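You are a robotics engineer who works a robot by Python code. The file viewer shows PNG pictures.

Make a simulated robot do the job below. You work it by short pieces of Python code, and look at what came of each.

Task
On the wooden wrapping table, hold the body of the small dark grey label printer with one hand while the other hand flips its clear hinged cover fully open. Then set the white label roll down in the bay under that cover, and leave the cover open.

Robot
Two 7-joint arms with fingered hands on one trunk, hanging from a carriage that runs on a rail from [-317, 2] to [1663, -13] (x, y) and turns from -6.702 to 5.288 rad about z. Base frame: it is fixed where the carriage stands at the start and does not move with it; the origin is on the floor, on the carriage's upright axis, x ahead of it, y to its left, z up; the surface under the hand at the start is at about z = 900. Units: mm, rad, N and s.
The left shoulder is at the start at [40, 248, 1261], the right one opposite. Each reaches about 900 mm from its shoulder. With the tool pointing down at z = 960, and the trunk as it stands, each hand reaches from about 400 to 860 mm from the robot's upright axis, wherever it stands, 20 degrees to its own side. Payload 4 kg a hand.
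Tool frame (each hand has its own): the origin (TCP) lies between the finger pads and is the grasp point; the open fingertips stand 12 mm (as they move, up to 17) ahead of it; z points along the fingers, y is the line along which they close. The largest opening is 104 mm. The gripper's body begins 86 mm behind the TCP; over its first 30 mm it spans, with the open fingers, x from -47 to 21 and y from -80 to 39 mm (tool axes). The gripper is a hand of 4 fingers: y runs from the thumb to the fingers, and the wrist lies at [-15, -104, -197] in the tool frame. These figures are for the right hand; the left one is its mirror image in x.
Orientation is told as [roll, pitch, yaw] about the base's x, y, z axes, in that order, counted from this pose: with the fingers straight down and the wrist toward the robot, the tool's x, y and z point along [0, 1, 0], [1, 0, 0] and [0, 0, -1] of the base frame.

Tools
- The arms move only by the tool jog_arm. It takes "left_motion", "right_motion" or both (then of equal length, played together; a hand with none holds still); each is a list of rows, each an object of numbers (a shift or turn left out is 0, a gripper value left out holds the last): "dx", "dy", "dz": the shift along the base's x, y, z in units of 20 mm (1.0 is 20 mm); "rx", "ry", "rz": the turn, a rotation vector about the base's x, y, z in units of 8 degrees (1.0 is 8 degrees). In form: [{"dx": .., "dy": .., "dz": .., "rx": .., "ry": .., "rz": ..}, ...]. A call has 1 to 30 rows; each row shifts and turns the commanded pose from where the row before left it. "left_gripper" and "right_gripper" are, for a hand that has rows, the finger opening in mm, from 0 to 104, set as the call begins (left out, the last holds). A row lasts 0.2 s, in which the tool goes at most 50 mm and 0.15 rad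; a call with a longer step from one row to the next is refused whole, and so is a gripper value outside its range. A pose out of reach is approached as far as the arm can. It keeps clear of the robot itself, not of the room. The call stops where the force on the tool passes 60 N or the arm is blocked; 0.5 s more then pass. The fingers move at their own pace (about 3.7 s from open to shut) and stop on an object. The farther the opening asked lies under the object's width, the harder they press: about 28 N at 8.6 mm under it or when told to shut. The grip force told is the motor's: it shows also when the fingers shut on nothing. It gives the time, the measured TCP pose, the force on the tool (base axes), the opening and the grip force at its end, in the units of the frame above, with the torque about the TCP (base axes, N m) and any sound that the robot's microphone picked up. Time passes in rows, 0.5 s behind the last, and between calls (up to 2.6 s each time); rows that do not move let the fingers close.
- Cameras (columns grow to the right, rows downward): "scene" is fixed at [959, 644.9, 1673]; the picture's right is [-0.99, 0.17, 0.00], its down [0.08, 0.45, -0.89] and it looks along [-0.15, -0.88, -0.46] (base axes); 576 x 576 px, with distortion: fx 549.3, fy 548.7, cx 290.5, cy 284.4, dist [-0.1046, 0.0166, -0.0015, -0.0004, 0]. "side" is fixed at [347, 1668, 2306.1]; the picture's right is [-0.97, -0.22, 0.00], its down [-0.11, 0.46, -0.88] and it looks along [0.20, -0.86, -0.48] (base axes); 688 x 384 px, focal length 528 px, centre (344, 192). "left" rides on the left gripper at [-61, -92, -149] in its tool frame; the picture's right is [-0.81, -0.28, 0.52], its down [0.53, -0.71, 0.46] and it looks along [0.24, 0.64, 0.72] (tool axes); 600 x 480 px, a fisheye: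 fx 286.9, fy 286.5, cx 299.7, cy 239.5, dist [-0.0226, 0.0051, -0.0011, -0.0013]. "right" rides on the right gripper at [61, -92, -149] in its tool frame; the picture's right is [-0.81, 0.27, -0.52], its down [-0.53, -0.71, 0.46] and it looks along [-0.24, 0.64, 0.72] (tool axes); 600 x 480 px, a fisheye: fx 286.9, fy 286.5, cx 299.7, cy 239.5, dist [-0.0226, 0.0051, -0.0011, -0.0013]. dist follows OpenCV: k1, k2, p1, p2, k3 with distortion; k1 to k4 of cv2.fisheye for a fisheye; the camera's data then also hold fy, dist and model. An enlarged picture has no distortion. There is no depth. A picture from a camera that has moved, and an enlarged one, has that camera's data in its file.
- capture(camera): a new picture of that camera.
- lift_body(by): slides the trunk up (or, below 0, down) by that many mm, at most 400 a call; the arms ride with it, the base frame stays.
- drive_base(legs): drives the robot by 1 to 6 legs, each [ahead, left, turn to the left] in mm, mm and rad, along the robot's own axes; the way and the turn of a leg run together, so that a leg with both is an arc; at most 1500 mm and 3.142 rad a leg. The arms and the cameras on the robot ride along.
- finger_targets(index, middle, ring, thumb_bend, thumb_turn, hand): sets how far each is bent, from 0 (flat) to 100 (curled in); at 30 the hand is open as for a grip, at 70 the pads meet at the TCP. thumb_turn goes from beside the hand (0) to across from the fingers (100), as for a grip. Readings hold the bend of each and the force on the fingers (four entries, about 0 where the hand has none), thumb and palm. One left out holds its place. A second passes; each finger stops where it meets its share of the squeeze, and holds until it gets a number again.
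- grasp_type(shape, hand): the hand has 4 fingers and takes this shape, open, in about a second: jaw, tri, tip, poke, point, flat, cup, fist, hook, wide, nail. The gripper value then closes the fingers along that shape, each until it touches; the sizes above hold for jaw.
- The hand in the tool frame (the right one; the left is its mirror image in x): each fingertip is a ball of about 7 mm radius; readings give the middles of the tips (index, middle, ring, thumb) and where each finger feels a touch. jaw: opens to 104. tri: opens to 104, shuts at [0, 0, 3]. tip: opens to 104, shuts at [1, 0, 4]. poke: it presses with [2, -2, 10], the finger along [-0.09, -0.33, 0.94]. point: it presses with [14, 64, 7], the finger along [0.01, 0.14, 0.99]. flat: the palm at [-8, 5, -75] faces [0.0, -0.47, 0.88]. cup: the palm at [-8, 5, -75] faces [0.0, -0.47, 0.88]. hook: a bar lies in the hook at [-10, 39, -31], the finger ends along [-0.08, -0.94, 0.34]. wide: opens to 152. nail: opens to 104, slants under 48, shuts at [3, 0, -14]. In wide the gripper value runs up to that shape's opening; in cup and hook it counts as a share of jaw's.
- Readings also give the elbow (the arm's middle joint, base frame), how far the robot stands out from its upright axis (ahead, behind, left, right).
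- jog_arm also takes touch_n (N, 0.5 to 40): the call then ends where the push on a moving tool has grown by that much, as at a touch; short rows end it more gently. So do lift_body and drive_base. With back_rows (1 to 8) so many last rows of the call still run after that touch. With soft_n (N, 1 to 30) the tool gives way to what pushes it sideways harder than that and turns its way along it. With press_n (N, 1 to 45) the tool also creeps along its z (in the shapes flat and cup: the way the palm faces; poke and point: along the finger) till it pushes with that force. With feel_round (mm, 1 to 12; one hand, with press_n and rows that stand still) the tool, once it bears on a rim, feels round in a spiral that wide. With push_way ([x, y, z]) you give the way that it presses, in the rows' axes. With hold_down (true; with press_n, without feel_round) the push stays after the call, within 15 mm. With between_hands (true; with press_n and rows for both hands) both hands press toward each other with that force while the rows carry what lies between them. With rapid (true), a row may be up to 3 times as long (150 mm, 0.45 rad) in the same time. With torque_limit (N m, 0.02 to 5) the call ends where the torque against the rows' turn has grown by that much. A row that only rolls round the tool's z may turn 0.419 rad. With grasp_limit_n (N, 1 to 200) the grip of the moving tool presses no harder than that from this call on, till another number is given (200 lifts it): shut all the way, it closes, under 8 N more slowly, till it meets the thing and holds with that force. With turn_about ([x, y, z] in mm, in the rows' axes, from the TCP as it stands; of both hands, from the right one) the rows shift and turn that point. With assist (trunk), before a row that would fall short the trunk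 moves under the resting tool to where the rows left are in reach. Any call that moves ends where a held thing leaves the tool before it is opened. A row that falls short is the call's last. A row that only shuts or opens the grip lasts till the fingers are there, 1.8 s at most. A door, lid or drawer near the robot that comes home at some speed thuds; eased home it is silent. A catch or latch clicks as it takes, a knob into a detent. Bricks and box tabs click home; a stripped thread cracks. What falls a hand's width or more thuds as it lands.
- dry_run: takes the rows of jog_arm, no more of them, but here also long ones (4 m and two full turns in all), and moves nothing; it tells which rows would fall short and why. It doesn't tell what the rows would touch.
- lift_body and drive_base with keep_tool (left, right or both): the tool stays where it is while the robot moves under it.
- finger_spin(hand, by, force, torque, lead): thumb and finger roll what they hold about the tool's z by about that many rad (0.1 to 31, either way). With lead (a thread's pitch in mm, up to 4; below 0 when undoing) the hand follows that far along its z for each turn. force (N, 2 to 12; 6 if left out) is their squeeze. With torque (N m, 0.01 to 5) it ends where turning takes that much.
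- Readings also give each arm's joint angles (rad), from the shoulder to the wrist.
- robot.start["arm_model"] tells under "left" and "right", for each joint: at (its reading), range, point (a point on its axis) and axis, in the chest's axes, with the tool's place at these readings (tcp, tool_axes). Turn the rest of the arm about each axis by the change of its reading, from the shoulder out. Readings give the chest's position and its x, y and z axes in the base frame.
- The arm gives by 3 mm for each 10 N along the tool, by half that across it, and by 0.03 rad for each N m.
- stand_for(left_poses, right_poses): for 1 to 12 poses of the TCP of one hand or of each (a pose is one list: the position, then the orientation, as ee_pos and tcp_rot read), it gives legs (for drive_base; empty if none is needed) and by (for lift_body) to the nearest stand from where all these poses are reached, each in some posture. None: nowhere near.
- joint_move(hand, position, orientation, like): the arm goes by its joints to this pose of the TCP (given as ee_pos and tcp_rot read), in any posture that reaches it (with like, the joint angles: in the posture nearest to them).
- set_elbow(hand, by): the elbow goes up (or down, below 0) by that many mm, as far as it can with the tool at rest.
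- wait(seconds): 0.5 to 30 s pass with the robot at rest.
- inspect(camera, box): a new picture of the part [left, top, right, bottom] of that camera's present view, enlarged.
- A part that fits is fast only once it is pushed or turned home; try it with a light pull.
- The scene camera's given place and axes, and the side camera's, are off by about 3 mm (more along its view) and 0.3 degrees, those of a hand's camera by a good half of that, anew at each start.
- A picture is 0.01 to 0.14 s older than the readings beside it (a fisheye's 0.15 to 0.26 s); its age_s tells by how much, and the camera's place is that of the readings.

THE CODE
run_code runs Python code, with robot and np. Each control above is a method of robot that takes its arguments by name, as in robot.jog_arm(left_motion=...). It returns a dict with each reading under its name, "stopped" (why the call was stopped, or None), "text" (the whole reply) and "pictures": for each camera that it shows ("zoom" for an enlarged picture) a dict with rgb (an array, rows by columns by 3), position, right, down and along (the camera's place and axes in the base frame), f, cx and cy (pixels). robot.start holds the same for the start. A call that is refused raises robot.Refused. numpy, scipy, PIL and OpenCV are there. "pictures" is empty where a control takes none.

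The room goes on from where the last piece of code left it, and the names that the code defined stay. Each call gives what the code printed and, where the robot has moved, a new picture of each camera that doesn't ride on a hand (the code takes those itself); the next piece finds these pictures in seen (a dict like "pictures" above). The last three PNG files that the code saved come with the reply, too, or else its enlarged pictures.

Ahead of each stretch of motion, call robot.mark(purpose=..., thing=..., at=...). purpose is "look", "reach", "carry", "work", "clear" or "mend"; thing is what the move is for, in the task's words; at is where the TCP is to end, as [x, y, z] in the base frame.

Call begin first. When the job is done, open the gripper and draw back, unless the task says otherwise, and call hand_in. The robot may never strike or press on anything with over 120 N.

Request:
begin()

```text
The code runs in /workdir/runs/start0.
time: 0.0
left_ee_pos: [587.9, 131.5, 1140.2]
left_tcp_rot: [0.001, 0.001, -0.001]
left_ft_force: [0.9, -0.2, -0.1]
left_wrist_torque: [-0.02, -0.05, -0.02]
left_opening: 103.6
left_gripper_force: 0.0
left_shape: jaw
left_bend: [30.0, 30.0, 30.0, 30.0, 97.0]
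left_finger forces: [0.0, 0.0, 0.0, 0.0, 0.0, 0.0]
left_fingertips: [[-6.1, 58.2, 3.4], [10.7, 58.6, 4.7], [28.7, 59.7, 0.0], [0.1, -58.5, 2.1]]
left_joint angles: [0.845, 0.15, -0.384, 1.834, 0.229, -1.957, 0.442]
left_elbow: [299.8, 282.8, 1067.8]
right_ee_pos: [445.6, -286.2, 1192.9]
right_tcp_rot: [0.001, 0.001, 0.001]
right_ft_force: [0.0, -0.3, -0.5]
right_wrist_torque: [0.0, 0.02, 0.01]
right_opening: 103.8
right_gripper_force: 0.0
right_shape: jaw
right_bend: [30.0, 30.0, 30.0, 30.0, 97.0]
right_finger forces: [0.0, 0.0, 0.1, 0.0, 0.0, 0.0]
right_fingertips: [[6.2, 58.4, 2.9], [-11.1, 58.8, 4.0], [-27.9, 59.0, 0.1], [0.4, -58.5, 2.1]]
right_joint angles: [0.801, 1.012, -0.255, 2.302, 1.101, -1.88, 0.773]
right_elbow: [187.9, -518.8, 1157.9]
trunk travel left (down, up): [-383.0, 380.0]
robot x, y, heading: [3.5, -0.0, 0.001]
stands out: [663.0, 94.0, 350.0, 602.0]
chest position: [-0.3, -0.7, 1261.5]
chest axes: [[1.0, 0.0, 0.0], [0.0, 1.0, 0.0], [0.0, 0.0, 1.0]]
at 0 s; pictures: scene, side
```

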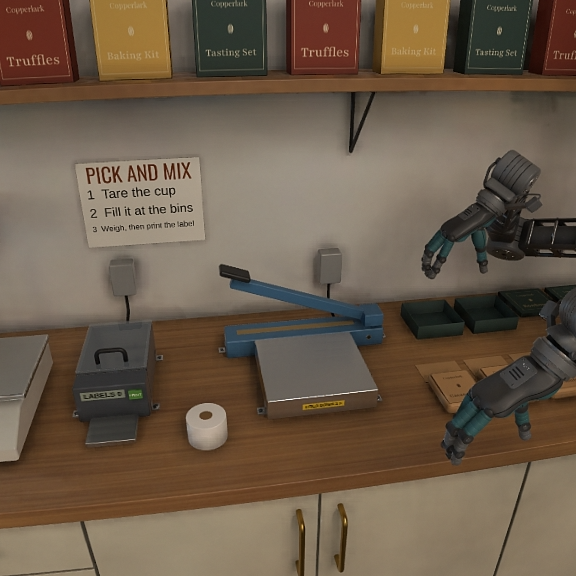

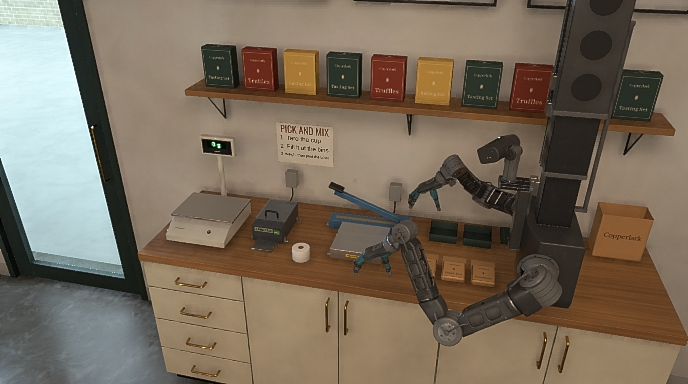

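```python
import json
print({k:v for k,v in robot.start.items() if k not in('pictures','text')})
from PIL import Image
def sv(p,name):
    Image.fromarray(np.asarray(p['rgb']).astype('uint8')).save(name)
Z={}
r=robot.inspect(camera='scene',box=[50,300,210,460]);Z['s1']=r['pictures']['zoom'];sv(Z['s1'],'s1.png')
r=robot.inspect(camera='side',box=[240,185,325,270]);Z['d1']=r['pictures']['zoom'];sv(Z['d1'],'d1.png')
for k,p in Z.items(): print(k,{a:b for a,b in p.items() if a!='rgb'},p['rgb'].shape)
print(r['text'])
```

```text
{'stopped': None, 'time': 0.0, 'left_ee_pos': [587.9, 131.5, 1140.2], 'left_tcp_rot': [0.001, 0.001, -0.001], 'left_ft_force': [0.9, -0.2, -0.1], 'left_wrist_torque': [-0.02, -0.05, -0.02], 'left_opening': 103.6, 'left_gripper_force': 0.0, 'left_shape': 'jaw', 'left_bend': [30.0, 30.0, 30.0, 30.0, 97.0], 'left_finger forces': [0.0, 0.0, 0.0, 0.0, 0.0, 0.0], 'left_fingertips': [[-6.1, 58.2, 3.4], [10.7, 58.6, 4.7], [28.7, 59.7, 0.0], [0.1, -58.5, 2.1]], 'left_joint angles': [0.845, 0.15, -0.384, 1.834, 0.229, -1.957, 0.442], 'left_elbow': [299.8, 282.8, 1067.8], 'right_ee_pos': [445.6, -286.2, 1192.9], 'right_tcp_rot': [0.001, 0.001, 0.001], 'right_ft_force': [0.0, -0.3, -0.5], 'right_wrist_torque': [0.0, 0.02, 0.01], 'right_opening': 103.8, 'right_gripper_force': 0.0, 'right_shape': 'jaw', 'right_bend': [30.0, 30.0, 30.0, 30.0, 97.0], 'right_finger forces': [0.0, 0.0, 0.1, 0.0, 0.0, 0.0], 'right_fingertips': [[6.2, 58.4, 2.9], [-11.1, 58.8, 4.0], [-27.9, 59.0, 0.1], [0.4, -58.5, 2.1]], 'right_joint angles': [0.801, 1.012, -0.255, 2.302, 1.101, -1.88, 0.773], 'right_elbow': [187.9, -518.8, 1157.9], 'trunk travel left (down, up)': [-383.0, 380.0], 'robot x, y, heading': [3.5, -0.0, 0.001], 'stands out': [663.0, 94.0, 350.0, 602.0], 'chest position': [-0.3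, -0.7, 1261.5], 'chest axes': [[1.0, 0.0, 0.0], [0.0, 1.0, 0.0], [0.0, 0.0, 1.0]], 'arm_model': {'left': {'at': [0.84544, 0.14957, -0.3838, 1.83417, 0.22846, -1.95739, 0.44227], 'range': [[-1.15192, 2.96706], [-0.40143, 2.56563], [-2.56563, 2.56563], [0.03491, 2.51327], [-2.86234, 2.86234], [-2.00713, 2.00713], [-3.00197, 3.00197]], 'point': [[40.0, 176.5, 0.0], [40.0, 248.3, 0.0], [112.0, 262.8, -63.8], [300.3, 285.2, -192.7], [377.2, 242.1, -116.3], [482.8, 147.4, 76.1], [515.9, 147.4, 32.1]], 'axis': [[0.0, -1.0, 0.0], [0.6635, 0.0, 0.7482], [-0.7399, -0.149, 0.656], [-0.145, -0.9169, -0.3719], [-0.4417, 0.3963, -0.8049], [-0.3418, -0.9038, -0.2575], [-0.6018, 0.0, 0.7987]], 'slides': [False, False, False, False, False, False, False], 'tcp': [587.2, 132.4, -121.2], 'tool_axes': [[0.0, 1.0, -0.0001], [1.0, 0.0, 0.0], [0.0, -0.0001, -1.0]]}, 'right': {'at': [0.80146, 1.01212, -0.25499, 2.30296, 1.10218, -1.88007, 0.7737], 'range': [[-1.15192, 2.96706], [-0.40143, 2.56563], [-2.56563, 2.56563], [0.03491, 2.51327], [-2.86234, 2.86234], [-2.00713, 2.00713], [-3.00197, 3.00197]], 'point': [[40.0, -176.5, 0.0], [40.0, -248.3, 0.0], [77.1, -330.8, -35.9], [189.0, -519.3, -102.8], [255.2, -461.0, -26.6], [341.4, -301.7, 129.4], [374.5, -301.7, 85.5]], 'axis': [[0.0, -1.0, 0.0], [-0.6957, 0.0, -0.7183], [0.3808, -0.8479, -0.3688], [-0.4139, -0.513, 0.752], [0.3604, 0.6663, 0.6528], [0.5588, -0.7146, 0.4208], [0.6017, 0.0002, -0.7987]], 'slides': [False, False, False, False, False, False, False], 'tcp': [445.8, -286.7, -67.8], 'tool_axes': [[-0.0009, 1.0, -0.0004], [1.0, 0.0009, -0.0001], [-0.0001, -0.0004, -1.0]]}}}
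s1 {'position': array([ 959. ,  644.9, 1673. ]), 'right': array([-0.9852,  0.1715,  0.    ]), 'down': array([ 0.0782,  0.4491, -0.8901]), 'along': array([-0.1526, -0.8769, -0.4559]), 'f': 1887.4, 'cx': 853.2, 'cy': -51.5, 'age_s': 0.051} (576, 576, 3)
d1 {'position': array([ 347. , 1668. , 2306.1]), 'right': array([-0.9748, -0.2233,  0.    ]), 'down': array([-0.1064,  0.4647, -0.879 ]), 'along': array([ 0.1963, -0.8568, -0.4768]), 'f': 2383.1, 'cx': 621.8, 'cy': 31.6, 'age_s': 0.055} (384, 688, 3)
4.52 times; it has an f, cx and cy of its own
at 0 s; pictures: s1.png, d1.png
```

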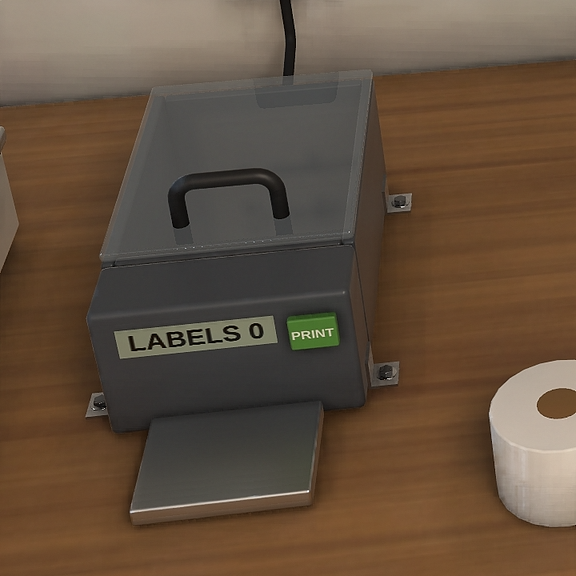

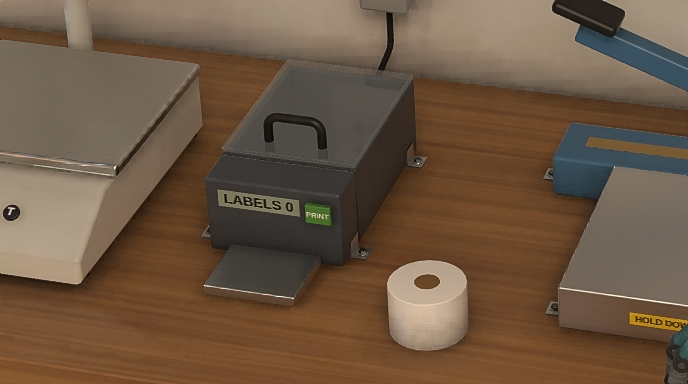

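```python
def ray(p,u,v):
    d=np.array(p['along'])+np.array(p['right'])*(u-p['cx'])/p['f']+np.array(p['down'])*(v-p['cy'])/p.get('fy',p['f'])
    return np.array(p['position'],float),d/np.linalg.norm(d)
def tri(*obs):
    A=np.zeros((3,3));b=np.zeros(3);rs=[]
    for p,u,v in obs:
        o,d=ray(p,u,v);M=np.eye(3)-np.outer(d,d);A+=M;b+=M@o;rs.append((o,M))
    X=np.linalg.solve(A,b)
    return X.round(1),[round(float(np.linalg.norm(M@(X-o))),1) for o,M in rs]
def onz(p,u,v,z):
    o,d=ray(p,u,v);return (o+d*(z-o[2])/d[2]).round(1)
def proj(p,X):
    d=np.array(X,float)-p['position'];z=d@p['along']
    return np.array([p['cx']+p['f']*(d@p['right'])/z,p['cy']+p.get('fy',p['f'])*(d@p['down'])/z])
s,d=Z['s1'],Z['d1']
pts={'cov back L':((153,87),(289,60)),'cov back R':((372,71),(413,74)),'cov front L':((101,255),(220,149)),'cov front R':((354,238),(356,165)),
'h foot L':((180,226),(269,140)),'h foot R':((281,216),(322,147)),'h top':((227,176),(295,119)),'bolt FR':((386,372),(363,252)),'bolt BR':((400,202),(419,160)),
'print':((313,333),(318,215)),'tray FL':((131,514),(205,287)),'tray FR':((311,494),(295,298)),'roll top':((559,403),(427,281)),'body FRb':((366,404),(345,265)),'body FLb':((112,431),(212,247))}
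for k,(a,b) in pts.items(): print(k,*tri((s,*a),(d,*b)))
r=robot.inspect(camera='scene',box=[66,312,166,412]);Z['s2']=r['pictures']['zoom'];sv(Z['s2'],'s2.png')
r=robot.inspect(camera='side',box=[245,192,309,256]);Z['d2']=r['pictures']['zoom'];sv(Z['d2'],'d2.png')
r=robot.inspect(camera='scene',box=[160,378,256,474]);Z['s3']=r['pictures']['zoom'];sv(Z['s3'],'s3.png')
```

```text
cov back L [1253.  -575.4  972.6] [0.4, 0.4]
cov back R [1099.1 -559.6  980.9] [1.7, 1.7]
cov front L [1246.6 -347.5  989.8] [0.1, 0.1]
cov front R [1099.  -355.6  981.9] [2.9, 2.9]
h foot L [1207.3 -386.9  980.9] [1.8, 1.8]
h foot R [1145.2 -381.5  984.1] [1.4, 1.4]
h top [1173.5 -382.8 1015.5] [0.4, 0.4]
bolt FR [1088.9 -334.6  889.5] [0.9, 0.9]
bolt BR [1088.6 -534.3  883.9] [1.6, 1.6]
print [1123.  -299.5  953.2] [1.1, 1.1]
tray FL [1224.8 -225.8  896.2] [1.7, 1.7]
tray FR [1123.7 -218.8  902.3] [2.2, 2.2]
roll top [ 980.2 -219.2  946.1] [0.9, 0.9]
body FRb [1099.6 -306.2  889.7] [1.2, 1.2]
body FLb [1251.4 -311.7  886.3] [1.3, 1.3]
at 0 s; pictures: s2.png, d2.png, s3.png
```

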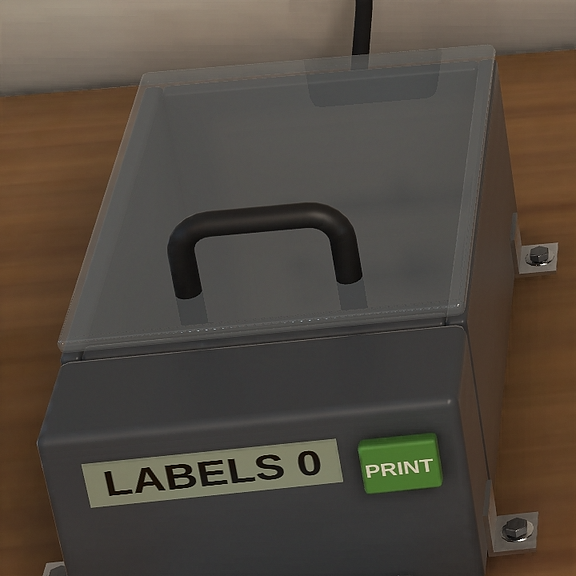

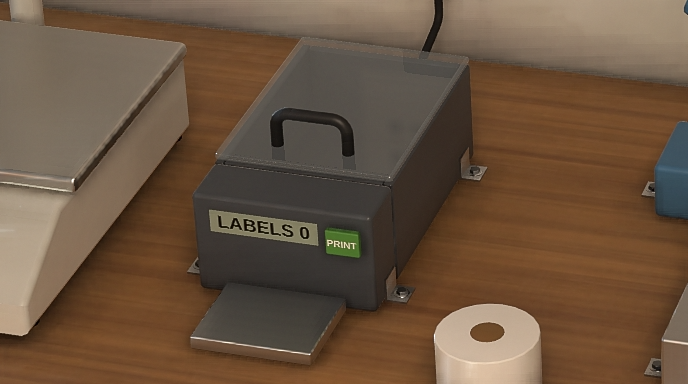

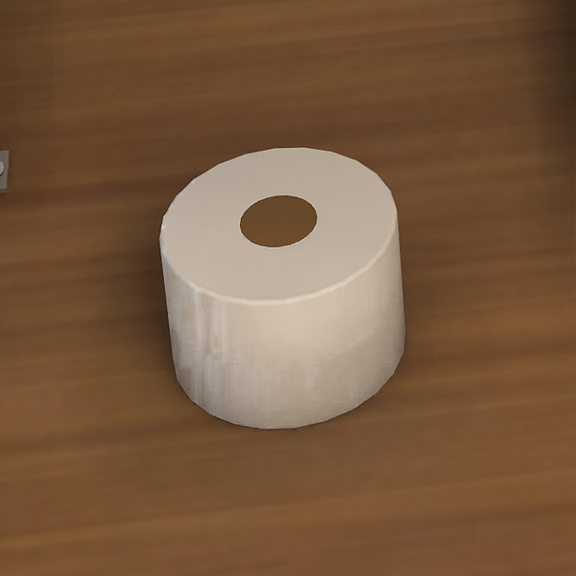

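```python
r=robot.inspect(camera='scene',box=[0,0,576,576]);Z['s0']=r['pictures']['zoom'];sv(Z['s0'],'s0.png')
r=robot.inspect(camera='side',box=[130,70,450,300]);Z['d0']=r['pictures']['zoom'];sv(Z['d0'],'d0.png')
r=robot.inspect(camera='side',box=[340,100,688,384]);Z['d3']=r['pictures']['zoom'];sv(Z['d3'],'d3.png')
for k in ['s0','d0','d3']: print(k,{a:b for a,b in Z[k].items() if a!='rgb'})
```

```text
s0 {'position': array([ 959. ,  644.9, 1673. ]), 'right': array([-0.9852,  0.1715,  0.    ]), 'down': array([ 0.0782,  0.4491, -0.8901]), 'along': array([-0.1526, -0.8769, -0.4559]), 'f': 515.6, 'cx': 290.3, 'cy': 282.9, 'age_s': 0.051}
d0 {'position': array([ 347. , 1668. , 2306.1]), 'right': array([-0.9748, -0.2233,  0.    ]), 'down': array([-0.1064,  0.4647, -0.879 ]), 'along': array([ 0.1963, -0.8568, -0.4768]), 'f': 880.7, 'cx': 434.2, 'cy': 203.7, 'age_s': 0.055}
d3 {'position': array([ 347. , 1668. , 2306.1]), 'right': array([-0.9748, -0.2233,  0.    ]), 'down': array([-0.1064,  0.4647, -0.879 ]), 'along': array([ 0.1963, -0.8568, -0.4768]), 'f': 713.3, 'cx': 222.9, 'cy': 124.4, 'age_s': 0.055}
at 0 s; pictures: s0.png, d0.png, d3.png
```

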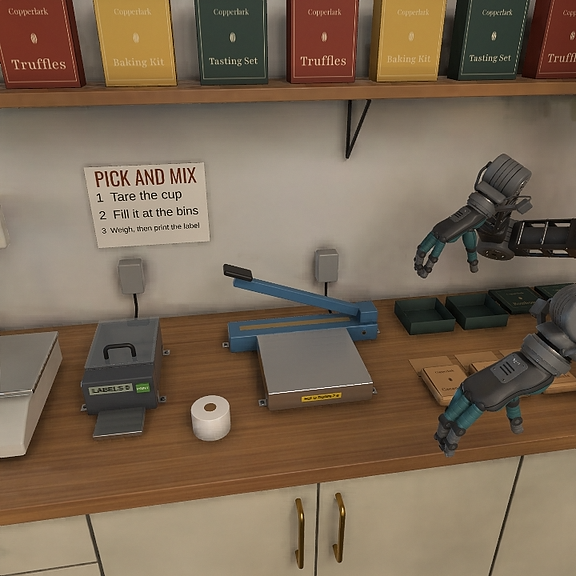

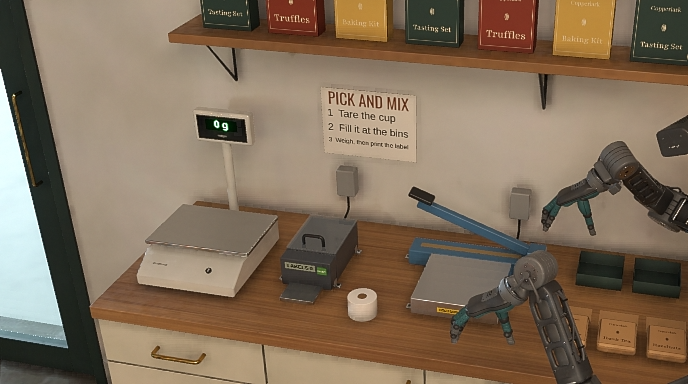

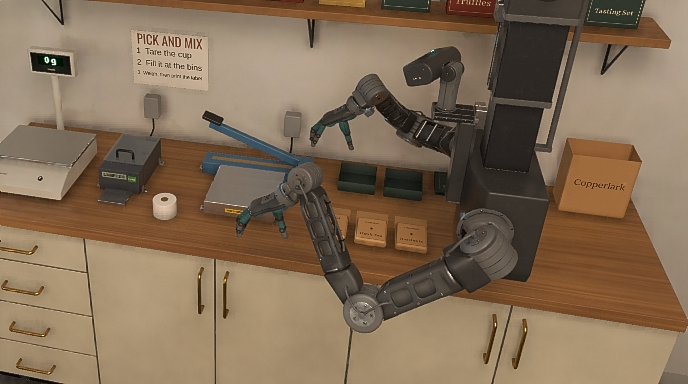

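```python
for c in ['left','right']:
    r=robot.capture(camera=c);Z[c+'0']=r['pictures'][c];sv(Z[c+'0'],c+'0.png');print({a:b for a,b in Z[c+'0'].items() if a!='rgb'})
```

```text
{'position': array([ 494.2,   71.9, 1289.2]), 'right': array([-0.2747, -0.8103, -0.5176]), 'down': array([-0.7121,  0.5332, -0.4568]), 'along': array([ 0.6461,  0.2431, -0.7235]), 'f': 286.9, 'cx': 299.7, 'cy': 239.5, 'fy': 286.5, 'dist': array([-0.0226,  0.0051, -0.0011, -0.0013]), 'model': 'fisheye', 'age_s': 0.233}
{'position': array([ 354.4, -225.5, 1343.6]), 'right': array([ 0.2752, -0.8098,  0.5181]), 'down': array([-0.7136, -0.5332, -0.4543]), 'along': array([ 0.6441, -0.2447, -0.7247]), 'f': 286.9, 'cx': 299.7, 'cy': 239.5, 'fy': 286.5, 'dist': array([-0.0226,  0.0051, -0.0011, -0.0013]), 'model': 'fisheye', 'age_s': 0.225}
at 0 s; pictures: left0.png, right0.png
```

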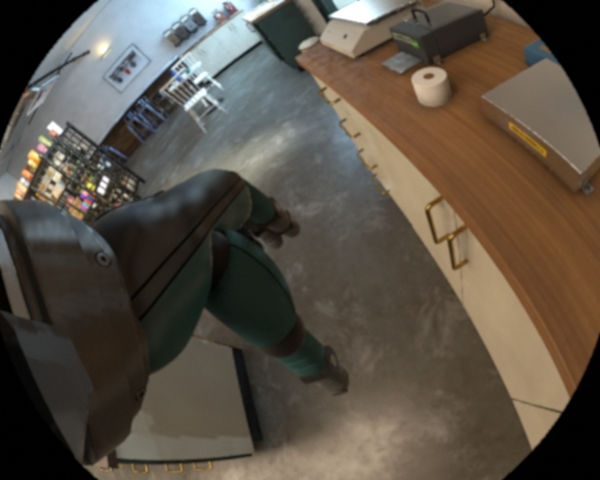

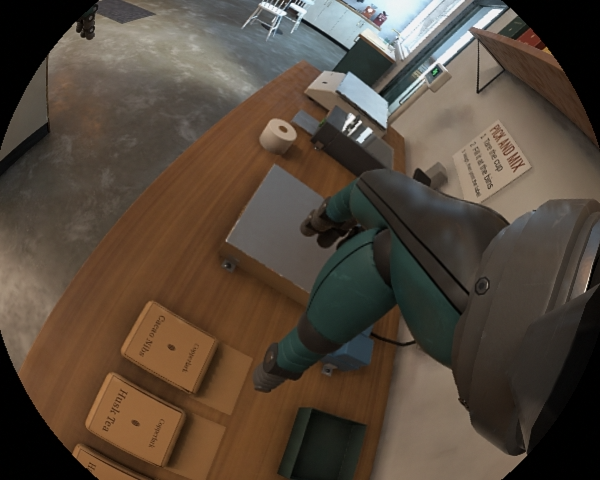

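```python
s,d=Z['s0'],Z['d0']
pts={'sign TL':((84,166),(321,86)),'sign BR':((210,241),(416,162)),'sign TR':((204,162),(417,94)),'sock TL':((119,264),(337,168)),'sock BR':((143,291),(355,196)),'sealer tip':((224,266),(411,190)),'bracket bottom':((348,157),(544,109)),
'scale top BR':((57,332),(278,215)),'scale bot FR':((25,455),(233,297)),'plate FL':((267,395),(411,298)),'plate BL':((257,336),(432,255)),'cab line':((87,514),(262,344))}
for k,(a,b) in pts.items(): print(k,*tri((s,*a),(d,*b)))
r=robot.inspect(camera='left',box=[365,0,505,115]);Z['l1']=r['pictures']['zoom'];sv(Z['l1'],'l1.png')
r=robot.inspect(camera='right',box=[250,80,410,208]);Z['r1']=r['pictures']['zoom'];sv(Z['r1'],'r1.png')
for k in ['l1','r1']: print(k,{a:b for a,b in Z[k].items() if a!='rgb'})
```

```text
sign TL [1252.3 -730.1 1338.8] [0.9, 0.9]
sign BR [ 951.2 -717.4 1117.9] [0.7, 0.7]
sign TR [ 950.9 -737.4 1335.2] [0.3, 0.3]
sock TL [1201.8 -693.7 1079.2] [2.4, 2.4]
sock BR [1149.4 -700.   985.1] [0.2, 0.2]
sealer tip [ 921.7 -536.2 1119. ] [2.2, 2.2]
bracket bottom [ 566.1 -700.  1339.5] [2.0, 2.0]
scale top BR [1351.4 -546.   970.4] [3.1, 3.1]
scale bot FR [1338.8 -170.8  920.3] [0.8, 0.8]
plate FL [ 854.1 -258.   930.8] [2.3, 2.3]
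plate BL [ 849.3 -496.   929.5] [1.1, 1.1]
cab line [1216.   -64.5  858.8] [1.7, 1.7]
l1 {'position': array([ 494.2,   71.9, 1289.2]), 'right': array([-0.2747, -0.8103, -0.5176]), 'down': array([-0.7121,  0.5332, -0.4568]), 'along': array([ 0.6461,  0.2431, -0.7235]), 'f': 316.6, 'cx': -79.2, 'cy': 678.8, 'age_s': 0.233}
r1 {'position': array([ 354.4, -225.5, 1343.6]), 'right': array([ 0.2752, -0.8098,  0.5181]), 'down': array([-0.7136, -0.5332, -0.4543]), 'along': array([ 0.6441, -0.2447, -0.7247]), 'f': 908.5, 'cx': 179.5, 'cy': 654.4, 'age_s': 0.225}
at 0 s; pictures: l1.png, r1.png
```

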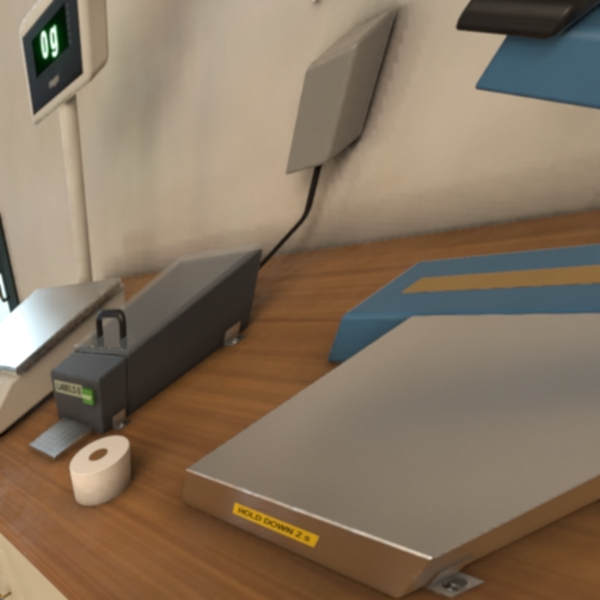

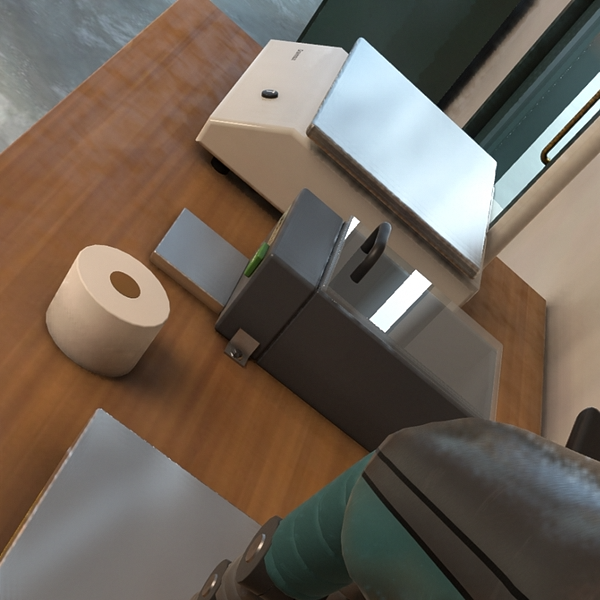

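```python
s1,d1,s2,d2,s3,l1,r1=[Z[k] for k in ['s1','d1','s2','d2','s3','l1','r1']]
print('roll',tri((s3,278.5,221),(d2,487,332.5),(l1,98,455),(r1,125,285)))
print('bolt FR',tri((s2,516,527),(d2,401,291),(l1,119,424),(r1,234,353)))
print('bolt BR',tri((s2,540,254),(d2,475,171),(l1,235,340)))
print('cov BL',tri((s2,143,74),(d2,302,38),(r1,502,344)))
print('cov BR',tri((s2,494,45),(d2,469,57),(l1,262,249)))
print('cov FL',tri((s2,60,343),(d2,217,154),(r1,355,217),(l1,76,347)))
print('cov FR',tri((s2,465,309),(d2,391,175),(r1,322,287),(l1,127,350)))
print('h foot R',tri((s2,348,278),(d2,348,152),(r1,356,277),(l1,123,337)))
print('h foot L',tri((s2,188,293),(d2,277,143),(r1,367,247),(l1,100,336)))
print('h top',tri((s2,262,218),(d2,311,116),(r1,381,240),(l1,111,313)))
print('tray FL',tri((s1,131,514),(d2,191,341),(r1,186,208),(l1,30,444)))
print('tray FR',tri((s1,311,494),(d2,311,353),(r1,154,253),(l1,54,453)))
print('front top R',tri((s2,452,402),(d2,371,219),(r1,273,253)))
print('front top L',tri((s2,41,440),(d2,195,194),(r1,305,188)))
print('scale plate FR',tri((d1,114,168),(r1,311,124)))
print('scale plate BR',tri((d1,199,65),(r1,481,271),(l1,122,280)))
print('table corner', tri((Z['d0'],91,306),(r1,180,-2)), tri((Z['d0'],197,200),(r1,546,301)))
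```

```text
roll (array([ 978.9, -211.9,  952.8]), [1.8, 2.0, 2.1, 1.9])
bolt FR (array([1086.1, -320.3,  902.2]), [1.7, 1.9, 2.3, 1.1])
bolt BR (array([1085.1, -516.4,  897.4]), [2.0, 1.7, 2.4])
cov BL (array([1243.1, -540.6,  993.7]), [2.5, 2.3, 2.3])
cov BR (array([1096.8, -548.9,  986.9]), [1.1, 2.0, 1.0])
cov FL (array([1245.1, -349.8,  991.9]), [3.9, 2.2, 4.1, 3.4])
cov FR (array([1096.6, -344.5,  993.7]), [4.3, 1.2, 0.3, 3.6])
h foot R (array([1141.3, -368.9,  995.9]), [3.9, 1.9, 2.9, 2.7])
h foot L (array([1201. , -369. ,  996.4]), [4.2, 1.8, 3.5, 2.9])
h top (array([1169.6, -370. , 1024.8]), [2.7, 0.9, 1.2, 3.8])
tray FL (array([1221.4, -215.6,  907.4]), [3.1, 3.7, 2.8, 4.2])
tray FR (array([1122.9, -214.7,  909.8]), [4.9, 2.2, 1.0, 7.0])
front top R (array([1098.4, -294.1,  985.6]), [2.8, 3.2, 3.4])
front top L (array([1243.4, -295.3,  986. ]), [2.3, 2.2, 1.5])
scale plate FR (array([1332.5, -270.2, 1001.3]), [0.6, 0.6])
scale plate BR (array([1328.1, -498.4, 1001. ]), [2.1, 3.6, 4.2])
table corner (array([1713.1,  -66.5,  890.2]), [11.1, 11.1]) (array([1711.5, -704.3,  899.3]), [1.2, 1.2])
at 0 s; pictures: none, as the robot has not moved
```

```python
from scipy.spatial.transform import Rotation as Rot
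from scipy.optimize import least_squares
from PIL import ImageDraw
R0=np.array([[0,1,0],[1,0,0],[0,0,-1.]]).T
def Rof(rpy): return Rot.from_euler('xyz',rpy).as_matrix()@R0
def rpyof(R): return Rot.from_matrix(R@R0.T).as_euler('xyz')
AM=robot.start['arm_model']
def fk(h,q):
    m=AM[h];R=np.eye(3);t=np.zeros(3);P=[]
    for i in range(7):
        p=np.array(m['point'][i]);a=np.array(m['axis'][i]);a=a/np.linalg.norm(a)
        P.append(R@p+t)
        Ri=Rot.from_rotvec(a*(q[i]-m['at'][i])).as_matrix()
        t=R@(p-Ri@p)+t;R=R@Ri
    return R@np.array(m['tcp'])+t,R@np.array(m['tool_axes']).T,P
def ony(p,u,v,y):
    o,d=ray(p,u,v);return (o+d*(y-o[1])/d[1]).round(1)
def onx(p,u,v,x):
    o,d=ray(p,u,v);return (o+d*(x-o[0])/d[0]).round(1)
r=robot.inspect(camera='scene',box=[405,135,565,295]);p=r['pictures']['zoom']
im=Image.fromarray(p['rgb']).resize((1152,1152),Image.LANCZOS);dr=ImageDraw.Draw(im)
T=np.array(robot.start['right_ee_pos']);R=Rof(robot.start['right_tcp_rot'])
for y in range(-180,101,20):
    for z in range(-280,21,20):
        u,v=proj(p,T+R@[0,y,z])*2;c='red' if y%100==0 and z%100==0 else 'yellow';dr.ellipse([u-2,v-2,u+2,v+2],fill=c)
u,v=proj(p,T+R@[-15,-104,-197])*2;dr.ellipse([u-5,v-5,u+5,v+5],fill='cyan')
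im.save('hand.png')
r=robot.inspect(camera='right',box=[400,10,600,230]);Z['r2']=r['pictures']['zoom'];sv(Z['r2'],'r2.png')
r=robot.inspect(camera='side',box=[170,70,350,195]);Z['d4']=r['pictures']['zoom'];sv(Z['d4'],'d4.png')
```

```text
at 0 s; pictures: hand.png, r2.png, d4.png
```

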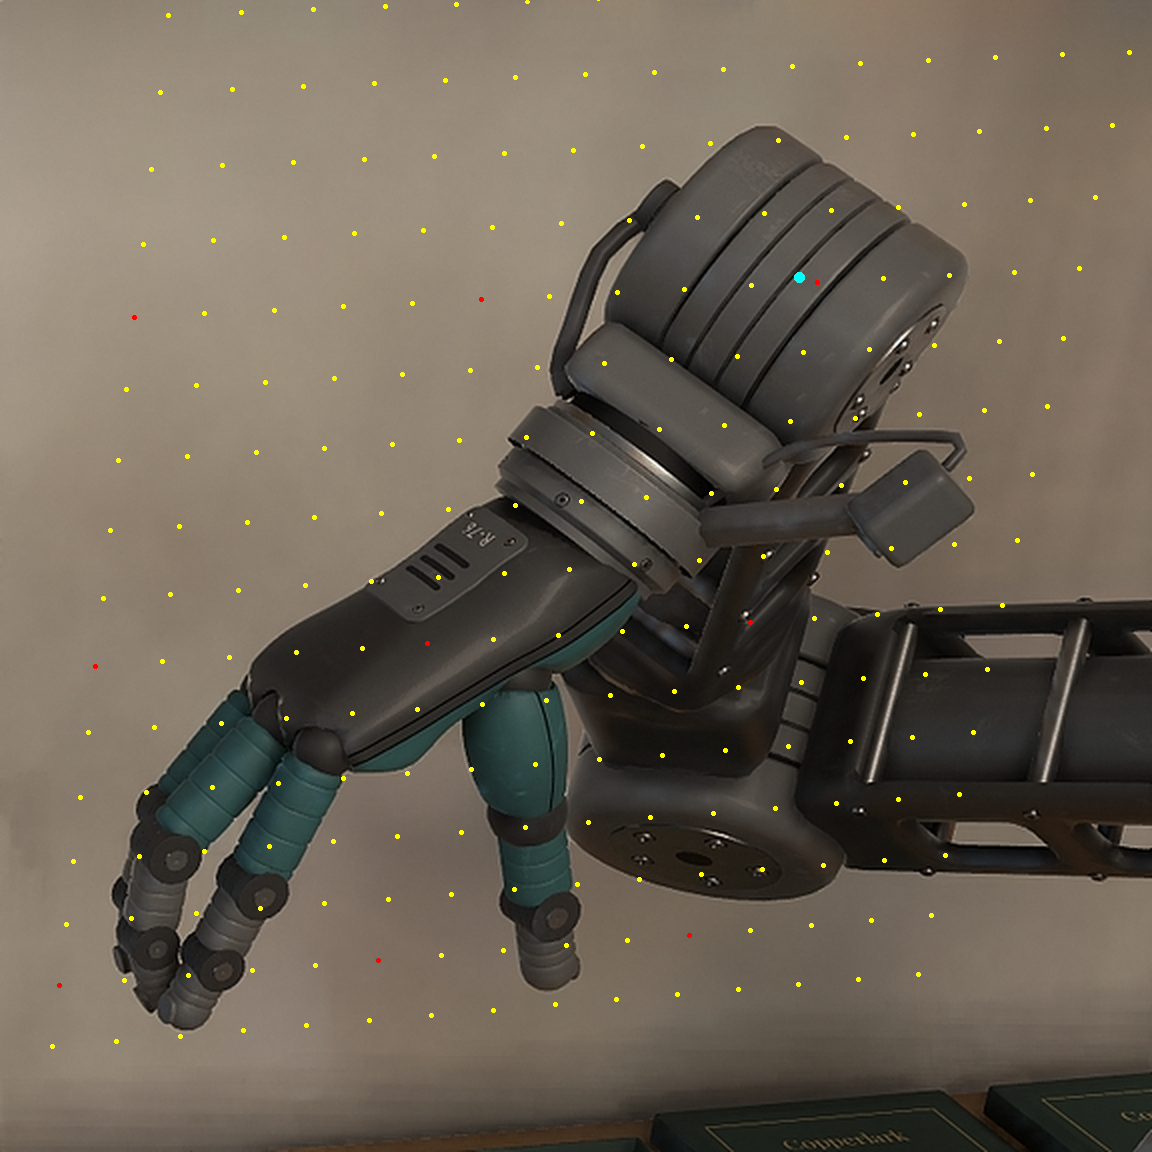

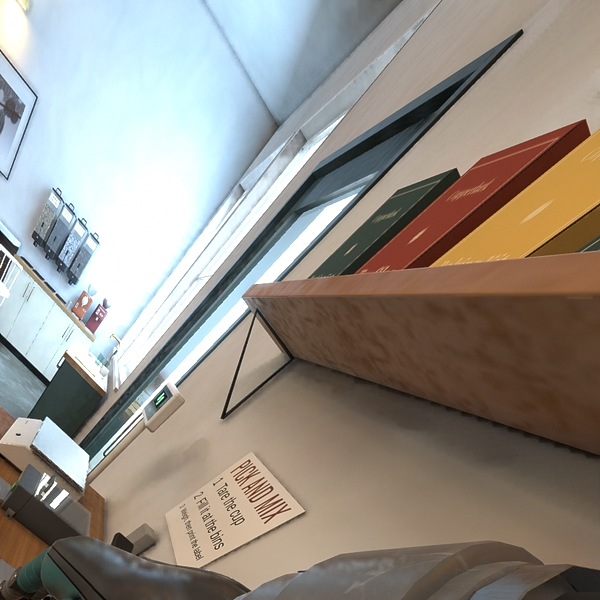

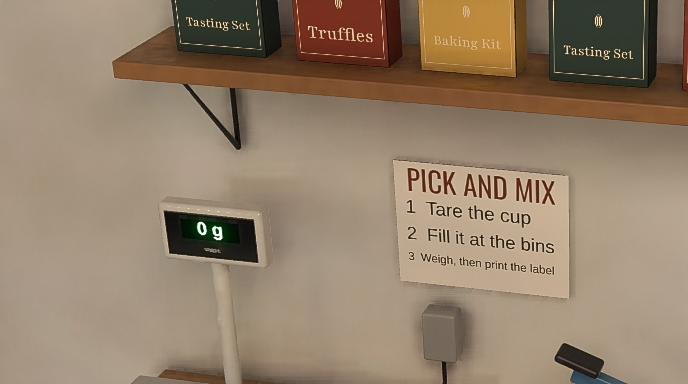

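```python
r2,d4,s0=Z['r2'],Z['d4'],Z['s0']
print('shelf corner bottom',tri((r2,243,297),(d4,114,78)))
print('shelf corner top',tri((r2,253,285),(d4,112,62)))
print('bracket bot',tri((r2,223,418),(d4,238,149)))
print('sign TL',tri((r2,254,452),(d4,393,159),(s0,84,166)))
print('sign TR',tri((r2,305,512),(d4,569,175),(s0,204,162)))
print('sign BL',tri((r2,166,518),(d4,400,281),(s0,96,248)))
print('display',tri((r2,161,399),(d4,210,231),(l1,50,43)))
def ik(h,p,R,q0,w=0.02):
    m=AM[h];lo=np.array(m['range'])[:,0]+.03;hi=np.array(m['range'])[:,1]-.03
    def f(q):
        pp,RR,P=fk(h,q)
        return np.r_[(pp-p)/100,Rot.from_matrix(RR@R.T).as_rotvec()*2,w*(q-q0)]
    s=least_squares(f,np.clip(q0,lo+1e-3,hi-1e-3),bounds=(lo,hi))
    return s.x,np.linalg.norm(s.fun[:3])*100,np.linalg.norm(s.fun[3:6])/2
def Rz(a): return Rot.from_euler('z',a,degrees=True).as_matrix()
def Rx(a): return Rot.from_euler('x',a,degrees=True).as_matrix()
def Ry(a): return Rot.from_euler('y',a,degrees=True).as_matrix()
def RL(alpha): return Rx(-alpha)@Rz(-90)@R0
print(RL(25).round(2))
H=np.array([1168,-546,990.]);B0=np.array([1168,-369,1025.])
def bar(th): return H+Rx(th)@(B0-H)
RH=Rx(-10)@Ry(-35)@R0;print(RH.round(2))
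def test(stand,seq,h,q):
    C=np.array(stand[:3]);Rb=Rz(stand[3])
    for n,p,R in seq:
        q,e1,e2=ik(h,Rb.T@(np.array(p)-C),Rb.T@R,q)
        _,_,P=fk(h,q)
        print(h,n,q.round(2),round(e1,1),round(e2,2),'elb',(C+Rb@P[3]).round(),'wr',(C+Rb@P[5]).round())
Ls=[('pre',[1168,-330,1110],RL(20))]+[(th,bar(th),RL(20-th*55/95)) for th in (0,20,40,60,80,95)]
Rs=[('pre',[1050,-295,1070],RH),('hold',[1105,-306,984],RH),('roll',[979,-212,935],Rz(-60)@R0),('over',[1170,-440,1060],Rz(-90)@R0),('bay',[1170,-440,945],Rz(-90)@R0)]
for st in [(1050,-8,1400,-90),(1120,-8,1400,-90),(1120,-8,1480,-90)]:
    print(st);test(st,Ls,'left',np.array(AM['left']['at']));test(st,Rs,'right',np.array(AM['right']['at']))
pose=lambda p,R:[*map(float,p),*map(float,rpyof(R))]
print(robot.stand_for(left_poses=[pose(p,R) for n,p,R in Ls],right_poses=[pose(p,R) for n,p,R in Rs]))
```

```text
shelf corner bottom (array([1615.2, -510.5, 1520.4]), [0.8, 0.8])
shelf corner top (array([1614.2, -508.7, 1544.9]), [0.6, 0.6])
bracket bot (array([1512.6, -695.1, 1347.1]), [1.8, 1.8])
sign TL (array([1245.9, -707.1, 1346.7]), [2.5, 1.8, 2.6])
sign TR (array([ 948.2, -703.1, 1345. ]), [1.4, 3.4, 3.2])
sign BL (array([1255. , -720. , 1118.9]), [2.6, 4.1, 3.8])
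display (array([1485.2, -510.4, 1278.9]), [0.5, 2.1, 2.4])
[[ 1.    0.    0.  ]
 [ 0.   -0.91 -0.42]
 [-0.    0.42 -0.91]]
[[ 0.    0.82  0.57]
 [ 0.98  0.1  -0.14]
 [-0.17  0.56 -0.81]]
(1050, -8, 1400, -90)
left pre [ 0.29  0.61 -1.29  2.48 -0.62 -1.83  1.19] 40.1 0.16 elb [1460. -138. 1131.] wr [1123. -178. 1228.]
left 0 [ 0.25  0.86 -1.23  2.42 -0.48 -1.44  1.39] 0.0 0.0 elb [1525. -116. 1176.] wr [1183. -203. 1175.]
left 20 [ 0.42  0.8  -1.03  2.48  0.03 -1.62  1.21] 0.7 0.0 elb [1511. -162. 1182.] wr [1182. -260. 1263.]
left 40 [ 0.6   0.67 -0.84  2.34  0.45 -1.79  1.06] 0.0 0.0 elb [1481. -217. 1190.] wr [1183. -340. 1333.]
left 60 [ 0.78  0.52 -0.75  2.04  0.69 -1.91  0.93] 0.0 0.0 elb [1443. -269. 1208.] wr [1183. -437. 1378.]
left 80 [ 0.95  0.38 -0.74  1.63  0.8  -1.95  0.77] 0.0 0.0 elb [1400. -312. 1239.] wr [1183. -544. 1394.]
left 95 [ 1.09  0.26 -0.76  1.23  0.83 -1.93  0.62] 0.0 0.0 elb [1360. -341. 1271.] wr [1183. -624. 1385.]
right pre [-0.18  0.63 -0.48  2.29  1.44 -0.91 -1.21] 0.0 0.0 elb [ 622.  -28. 1129.] wr [ 851. -292. 1173.]
right hold [-0.12  0.45 -0.64  2.    1.38 -0.85 -1.4 ] 0.0 0.0 elb [ 677.  -35. 1099.] wr [ 906. -303. 1087.]
right roll [-1.11 -0.37 -0.31  2.41  0.03 -0.84 -0.84] 0.0 0.0 elb [ 928.  206. 1240.] wr [ 914. -129. 1132.]
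right over [ 0.1  -0.37 -0.78  1.77 -0.63 -1.57  0.61] 0.0 0.0 elb [ 940.  -99. 1109.] wr [1155. -336. 1257.]
right bay [ 0.04 -0.28 -0.76  1.56 -0.62 -1.31  0.76] 0.0 0.0 elb [ 913.  -83. 1096.] wr [1155. -336. 1142.]
(1120, -8, 1400, -90)
left pre [ 0.28  0.46 -1.29  2.48 -0.61 -1.83  1.11] 11.0 0.04 elb [1487. -139. 1110.] wr [1165. -168. 1253.]
left 0 [ 0.25  0.59 -1.26  2.31 -0.55 -1.54  1.28] 0.0 0.0 elb [1524. -127. 1125.] wr [1183. -203. 1175.]
left 20 [ 0.37  0.48 -1.05  2.37 -0.15 -1.75  1.08] 0.0 0.0 elb [1495. -170. 1126.] wr [1183. -259. 1263.]
left 40 [ 0.52  0.33 -0.83  2.24  0.18 -1.94  0.94] 0.0 0.0 elb [1453. -223. 1138.] wr [1183. -340. 1333.]
left 60 [ 0.79  0.3  -0.8   1.95  0.54 -1.98  0.95] 0.0 0.0 elb [1444. -288. 1193.] wr [1183. -437. 1378.]
left 80 [ 0.96  0.19 -0.75  1.54  0.68 -1.98  0.8 ] 0.0 0.0 elb [1409. -325. 1233.] wr [1183. -544. 1394.]
left 95 [ 1.1   0.08 -0.74  1.12  0.72 -1.93  0.66] 0.0 0.0 elb [1373. -348. 1273.] wr [1183. -624. 1385.]
right pre [-0.39  0.47 -0.11  2.3   1.54 -1.23 -1.37] 0.0 0.0 elb [ 728.   34. 1119.] wr [ 851. -292. 1173.]
right hold [-0.32  0.34 -0.3   2.04  1.42 -1.14 -1.55] 0.0 0.0 elb [ 771.   23. 1098.] wr [ 906. -303. 1087.]
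right roll [-1.07 -0.37 -0.07  2.47  0.3  -0.96 -1.  ] 0.0 0.0 elb [ 991.  202. 1228.] wr [ 914. -129. 1132.]
right over [-0.06 -0.37 -0.64  1.96 -0.65 -1.51  0.38] 0.0 0.0 elb [1007.  -55. 1103.] wr [1155. -336. 1257.]
right bay [-0.12 -0.28 -0.59  1.76 -0.62 -1.23  0.53] 0.0 0.0 elb [ 976.  -35. 1092.] wr [1155. -336. 1142.]
(1120, -8, 1480, -90)
left pre [ 0.09  0.58 -1.24  2.38 -0.69 -1.55  1.23] 0.0 0.0 elb [1520.  -85. 1194.] wr [1183. -164. 1260.]
left 0 [ 0.12  0.56 -1.23  2.1  -0.67 -1.34  1.38] 0.0 0.0 elb [1517.  -92. 1194.] wr [1183. -203. 1175.]
left 20 [ 0.24  0.52 -1.08  2.23 -0.27 -1.53  1.14] 0.0 0.0 elb [1505. -131. 1196.] wr [1183. -259. 1263.]
left 40 [ 0.4   0.4  -0.9   2.15  0.09 -1.72  0.97] 0.0 0.0 elb [1472. -185. 1203.] wr [1183. -340. 1333.]
left 60 [ 0.58  0.27 -0.76  1.9   0.33 -1.85  0.84] 0.0 0.0 elb [1433. -240. 1225.] wr [1183. -437. 1378.]
left 80 [ 0.77  0.14 -0.68  1.5   0.48 -1.88  0.7 ] 0.0 0.0 elb [1393. -291. 1265.] wr [1183. -544. 1394.]
left 95 [ 0.95  0.02 -0.65  1.07  0.54 -1.83  0.57] 0.0 0.0 elb [1357. -326. 1311.] wr [1183. -624. 1385.]
right pre [-0.41  0.43 -0.17  2.09  1.55 -1.2  -1.61] 0.0 0.0 elb [ 741.   42. 1195.] wr [ 851. -292. 1173.]
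right hold [-0.31  0.29 -0.31  1.8   1.47 -1.13 -1.78] 0.0 0.0 elb [ 790.   19. 1172.] wr [ 906. -303. 1087.]
right roll [-0.96 -0.37  0.03  2.21  0.41 -0.83 -1.11] 0.0 0.0 elb [ 989.  182. 1281.] wr [ 914. -129. 1132.]
right over [-0.17 -0.37 -0.56  1.83 -0.68 -1.27  0.42] 0.0 0.0 elb [1005.  -25. 1183.] wr [1155. -336. 1257.]
right bay [-0.15 -0.31 -0.5   1.55 -0.68 -1.    0.58] 0.0 0.0 elb [ 984.  -29. 1175.] wr [1155. -336. 1142.]
{'stopped': None, 'text': 'legs: [[1129.6, -8.9, 0.0], [0.0, 0.0, -1.571]]\nby: 200.0', 'legs': [[1129.6, -8.9, 0.0], [0.0, 0.0, -1.571]], 'by': 200.0, 'pictures': {}}
at 0 s; pictures: scene, side
```

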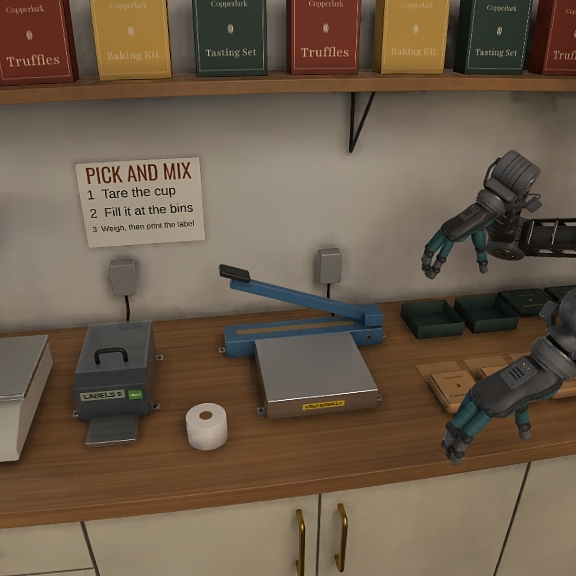

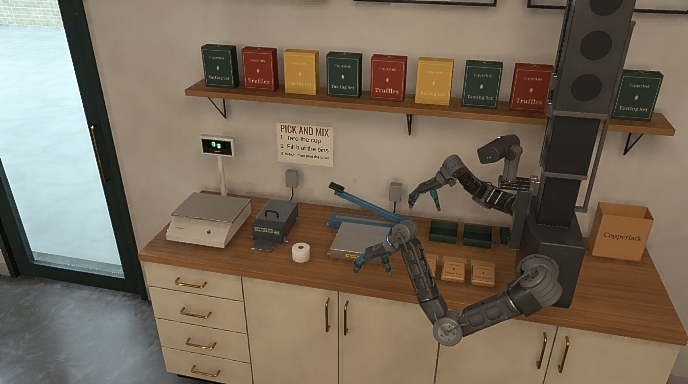

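```python
from scipy.spatial.transform import Slerp
from scipy.interpolate import PchipInterpolator
last=robot.start
def cur(h): return np.array(last[h+'_ee_pos'],float),Rof(last[h+'_tcp_rot'])
def torows(poses):
    out=[]
    for (p0,Ra),(p1,Rb) in zip(poses[:-1],poses[1:]):
        d=(np.array(p1)-p0)/20;w=np.degrees(Rot.from_matrix(Rb@Ra.T).as_rotvec())/8
        out.append(dict(zip(['dx','dy','dz','rx','ry','rz'],map(float,[*d,*w]))))
    return out
def path(wps,n,ts=None,ease=0.7):
    P=np.array([w[0] for w in wps],float);Rs_=Rot.from_matrix([w[1] for w in wps])
    if ts is None:
        L=np.maximum(np.linalg.norm(np.diff(P,axis=0),axis=1),(Rs_[1:]*Rs_[:-1].inv()).magnitude()*250)+1e-3
        ts=np.r_[0,np.cumsum(L)]/L.sum()
    ts=np.array(ts,float);ts[-1]=1
    u=np.linspace(0,1,n+1);u=np.clip((1-ease)*u+ease*(3*u*u-2*u**3),0,1)
    return list(zip(PchipInterpolator(ts,P)(u),Slerp(ts,Rs_)(u).as_matrix()))
def show(r,hs=('left','right')):
    global last;last=r
    print('stopped:',r['stopped'],'t',r['time'],'base',r['robot x, y, heading'],'chest',r['chest position'],{k:v for k,v in r.items() if 'sound' in k or 'heard' in k})
    for h in hs: print(h,{k[len(h)+1:]:v for k,v in r.items() if k.startswith(h+'_')})
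robot.mark(purpose='reach',thing='label printer',at=[1040,-295,1080])
r=robot.lift_body(by=240,keep_tool='both');show(r)
C=np.array([1110,-8,0.]);C0=np.array([r['robot x, y, heading'][0],0,0])
def rel(p,R): return C0+Rz(90)@(np.array(p)-C),Rz(90)@R
Lp=path([cur('left'),rel([1168,-335,1120],RL(20))],18);Rp=path([cur('right'),rel([1030,-295,1075],RH)],18)
print(robot.dry_run(left_motion=torows(Lp),right_motion=torows(Rp))['text'])
```

```text
stopped: None t 4.1 base [3.5, -0.0, 0.001] chest [-0.3, -0.2, 1499.4] {}
left {'ee_pos': [587.3, 132.9, 1138.8], 'tcp_rot': [0.001, 0.001, -0.001], 'ft_force': [0.0, 0.6, 0.4], 'wrist_torque': [0.02, 0.01, -0.01], 'opening': 103.6, 'gripper_force': 0.1, 'shape': 'jaw', 'bend': [30.0, 30.0, 30.0, 30.0, 97.0], 'finger forces': [0.0, 0.0, 0.0, 0.0, 0.0, 0.1], 'fingertips': [[-6.1, 58.2, 3.4], [10.7, 58.6, 4.7], [28.7, 59.7, 0.0], [0.1, -58.5, 2.1]], 'joint angles': [0.415, 0.241, -0.48, 1.74, 0.101, -1.424, 0.51], 'elbow': [191.5, 311.2, 1220.3]}
right {'ee_pos': [445.9, -287.1, 1193.3], 'tcp_rot': [0.001, 0.002, 0.001], 'ft_force': [0.0, 0.3, 0.3], 'wrist_torque': [0.0, 0.0, 0.01], 'opening': 103.8, 'gripper_force': 0.0, 'shape': 'jaw', 'bend': [30.0, 30.0, 30.0, 30.0, 97.0], 'finger forces': [0.0, 0.0, 0.0, 0.0, 0.0, 0.0], 'fingertips': [[6.2, 58.4, 2.9], [-11.1, 58.8, 4.0], [-27.9, 59.0, 0.1], [0.4, -58.5, 2.1]], 'joint angles': [0.054, 1.094, -0.29, 2.325, 0.607, -1.285, 0.824], 'elbow': [77.2, -533.3, 1347.5]}
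every row is in reach
left fingertips at the last pose, as now bent (base frame): [[386.0, 51.0, 1138.0], [387.0, 68.0, 1138.0], [387.0, 85.0, 1142.0], [276.0, 57.0, 1099.0]]
right fingertips at the last pose, as now bent (base frame): [[279.0, -31.0, 1104.0], [296.0, -29.0, 1107.0], [312.0, -31.0, 1113.0], [296.0, -127.0, 1040.0]]
at 4 s; pictures: scene, side
```

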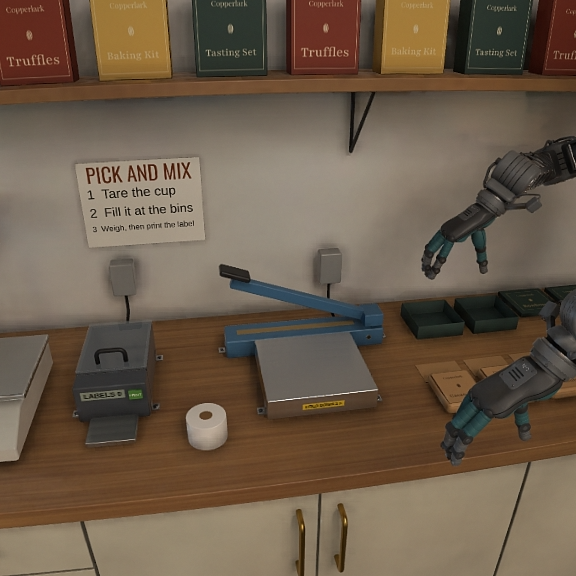

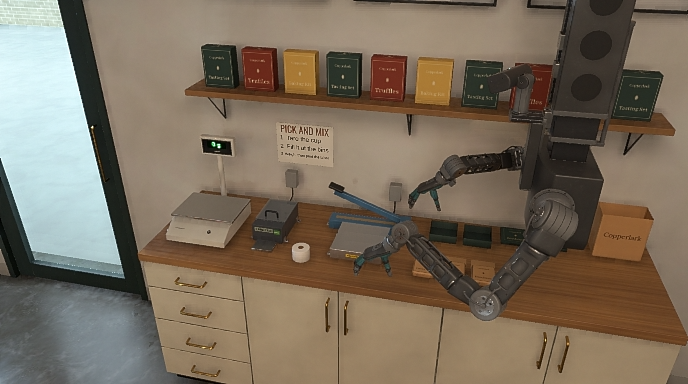

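```python
r=robot.jog_arm(left_motion=torows(Lp),right_motion=torows(Rp),left_gripper=36,right_gripper=24);show(r);print(r['stands out'],list(r['pictures']))
```

```text
stopped: None t 8.9 base [3.5, -0.0, 0.001] chest [0.7, -0.6, 1501.3] {}
left {'ee_pos': [330.5, 55.8, 1121.5], 'tcp_rot': [-0.001, -0.346, 0.003], 'ft_force': [0.6, 0.0, 0.6], 'wrist_torque': [0.02, 0.01, -0.02], 'opening': 35.2, 'gripper_force': 0.1, 'shape': 'jaw', 'bend': [56.0, 56.0, 56.0, 56.0, 100.0], 'finger forces': [0.0, 0.0, 0.1, 0.0, 0.0, 0.1], 'fingertips': [[-4.8, 23.9, 3.4], [11.1, 25.5, 4.3], [27.5, 24.8, -0.3], [-0.1, -26.3, 3.5]], 'joint angles': [-0.307, 0.403, -0.892, 2.358, -0.801, -1.257, 0.972], 'elbow': [-35.1, 354.9, 1203.7]}
right {'ee_pos': [291.3, -80.3, 1075.5], 'tcp_rot': [-0.211, -0.603, 1.688], 'ft_force': [-0.1, -0.5, 0.0], 'wrist_torque': [-0.03, -0.03, -0.02], 'opening': 23.3, 'gripper_force': 0.1, 'shape': 'jaw', 'bend': [61.0, 61.0, 61.0, 61.0, 100.0], 'finger forces': [0.0, 0.0, 0.1, 0.0, 0.0, 0.0], 'fingertips': [[6.3, 18.8, 3.6], [-10.2, 18.8, 3.6], [-26.0, 18.4, 0.0], [0.7, -19.7, 3.8]], 'joint angles': [-0.236, 0.836, -0.494, 2.033, 1.904, -0.812, -1.744], 'elbow': [13.3, -477.9, 1271.4]}
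[379.0, 107.0, 430.0, 563.0] []
at 9 s; pictures: scene, side
```

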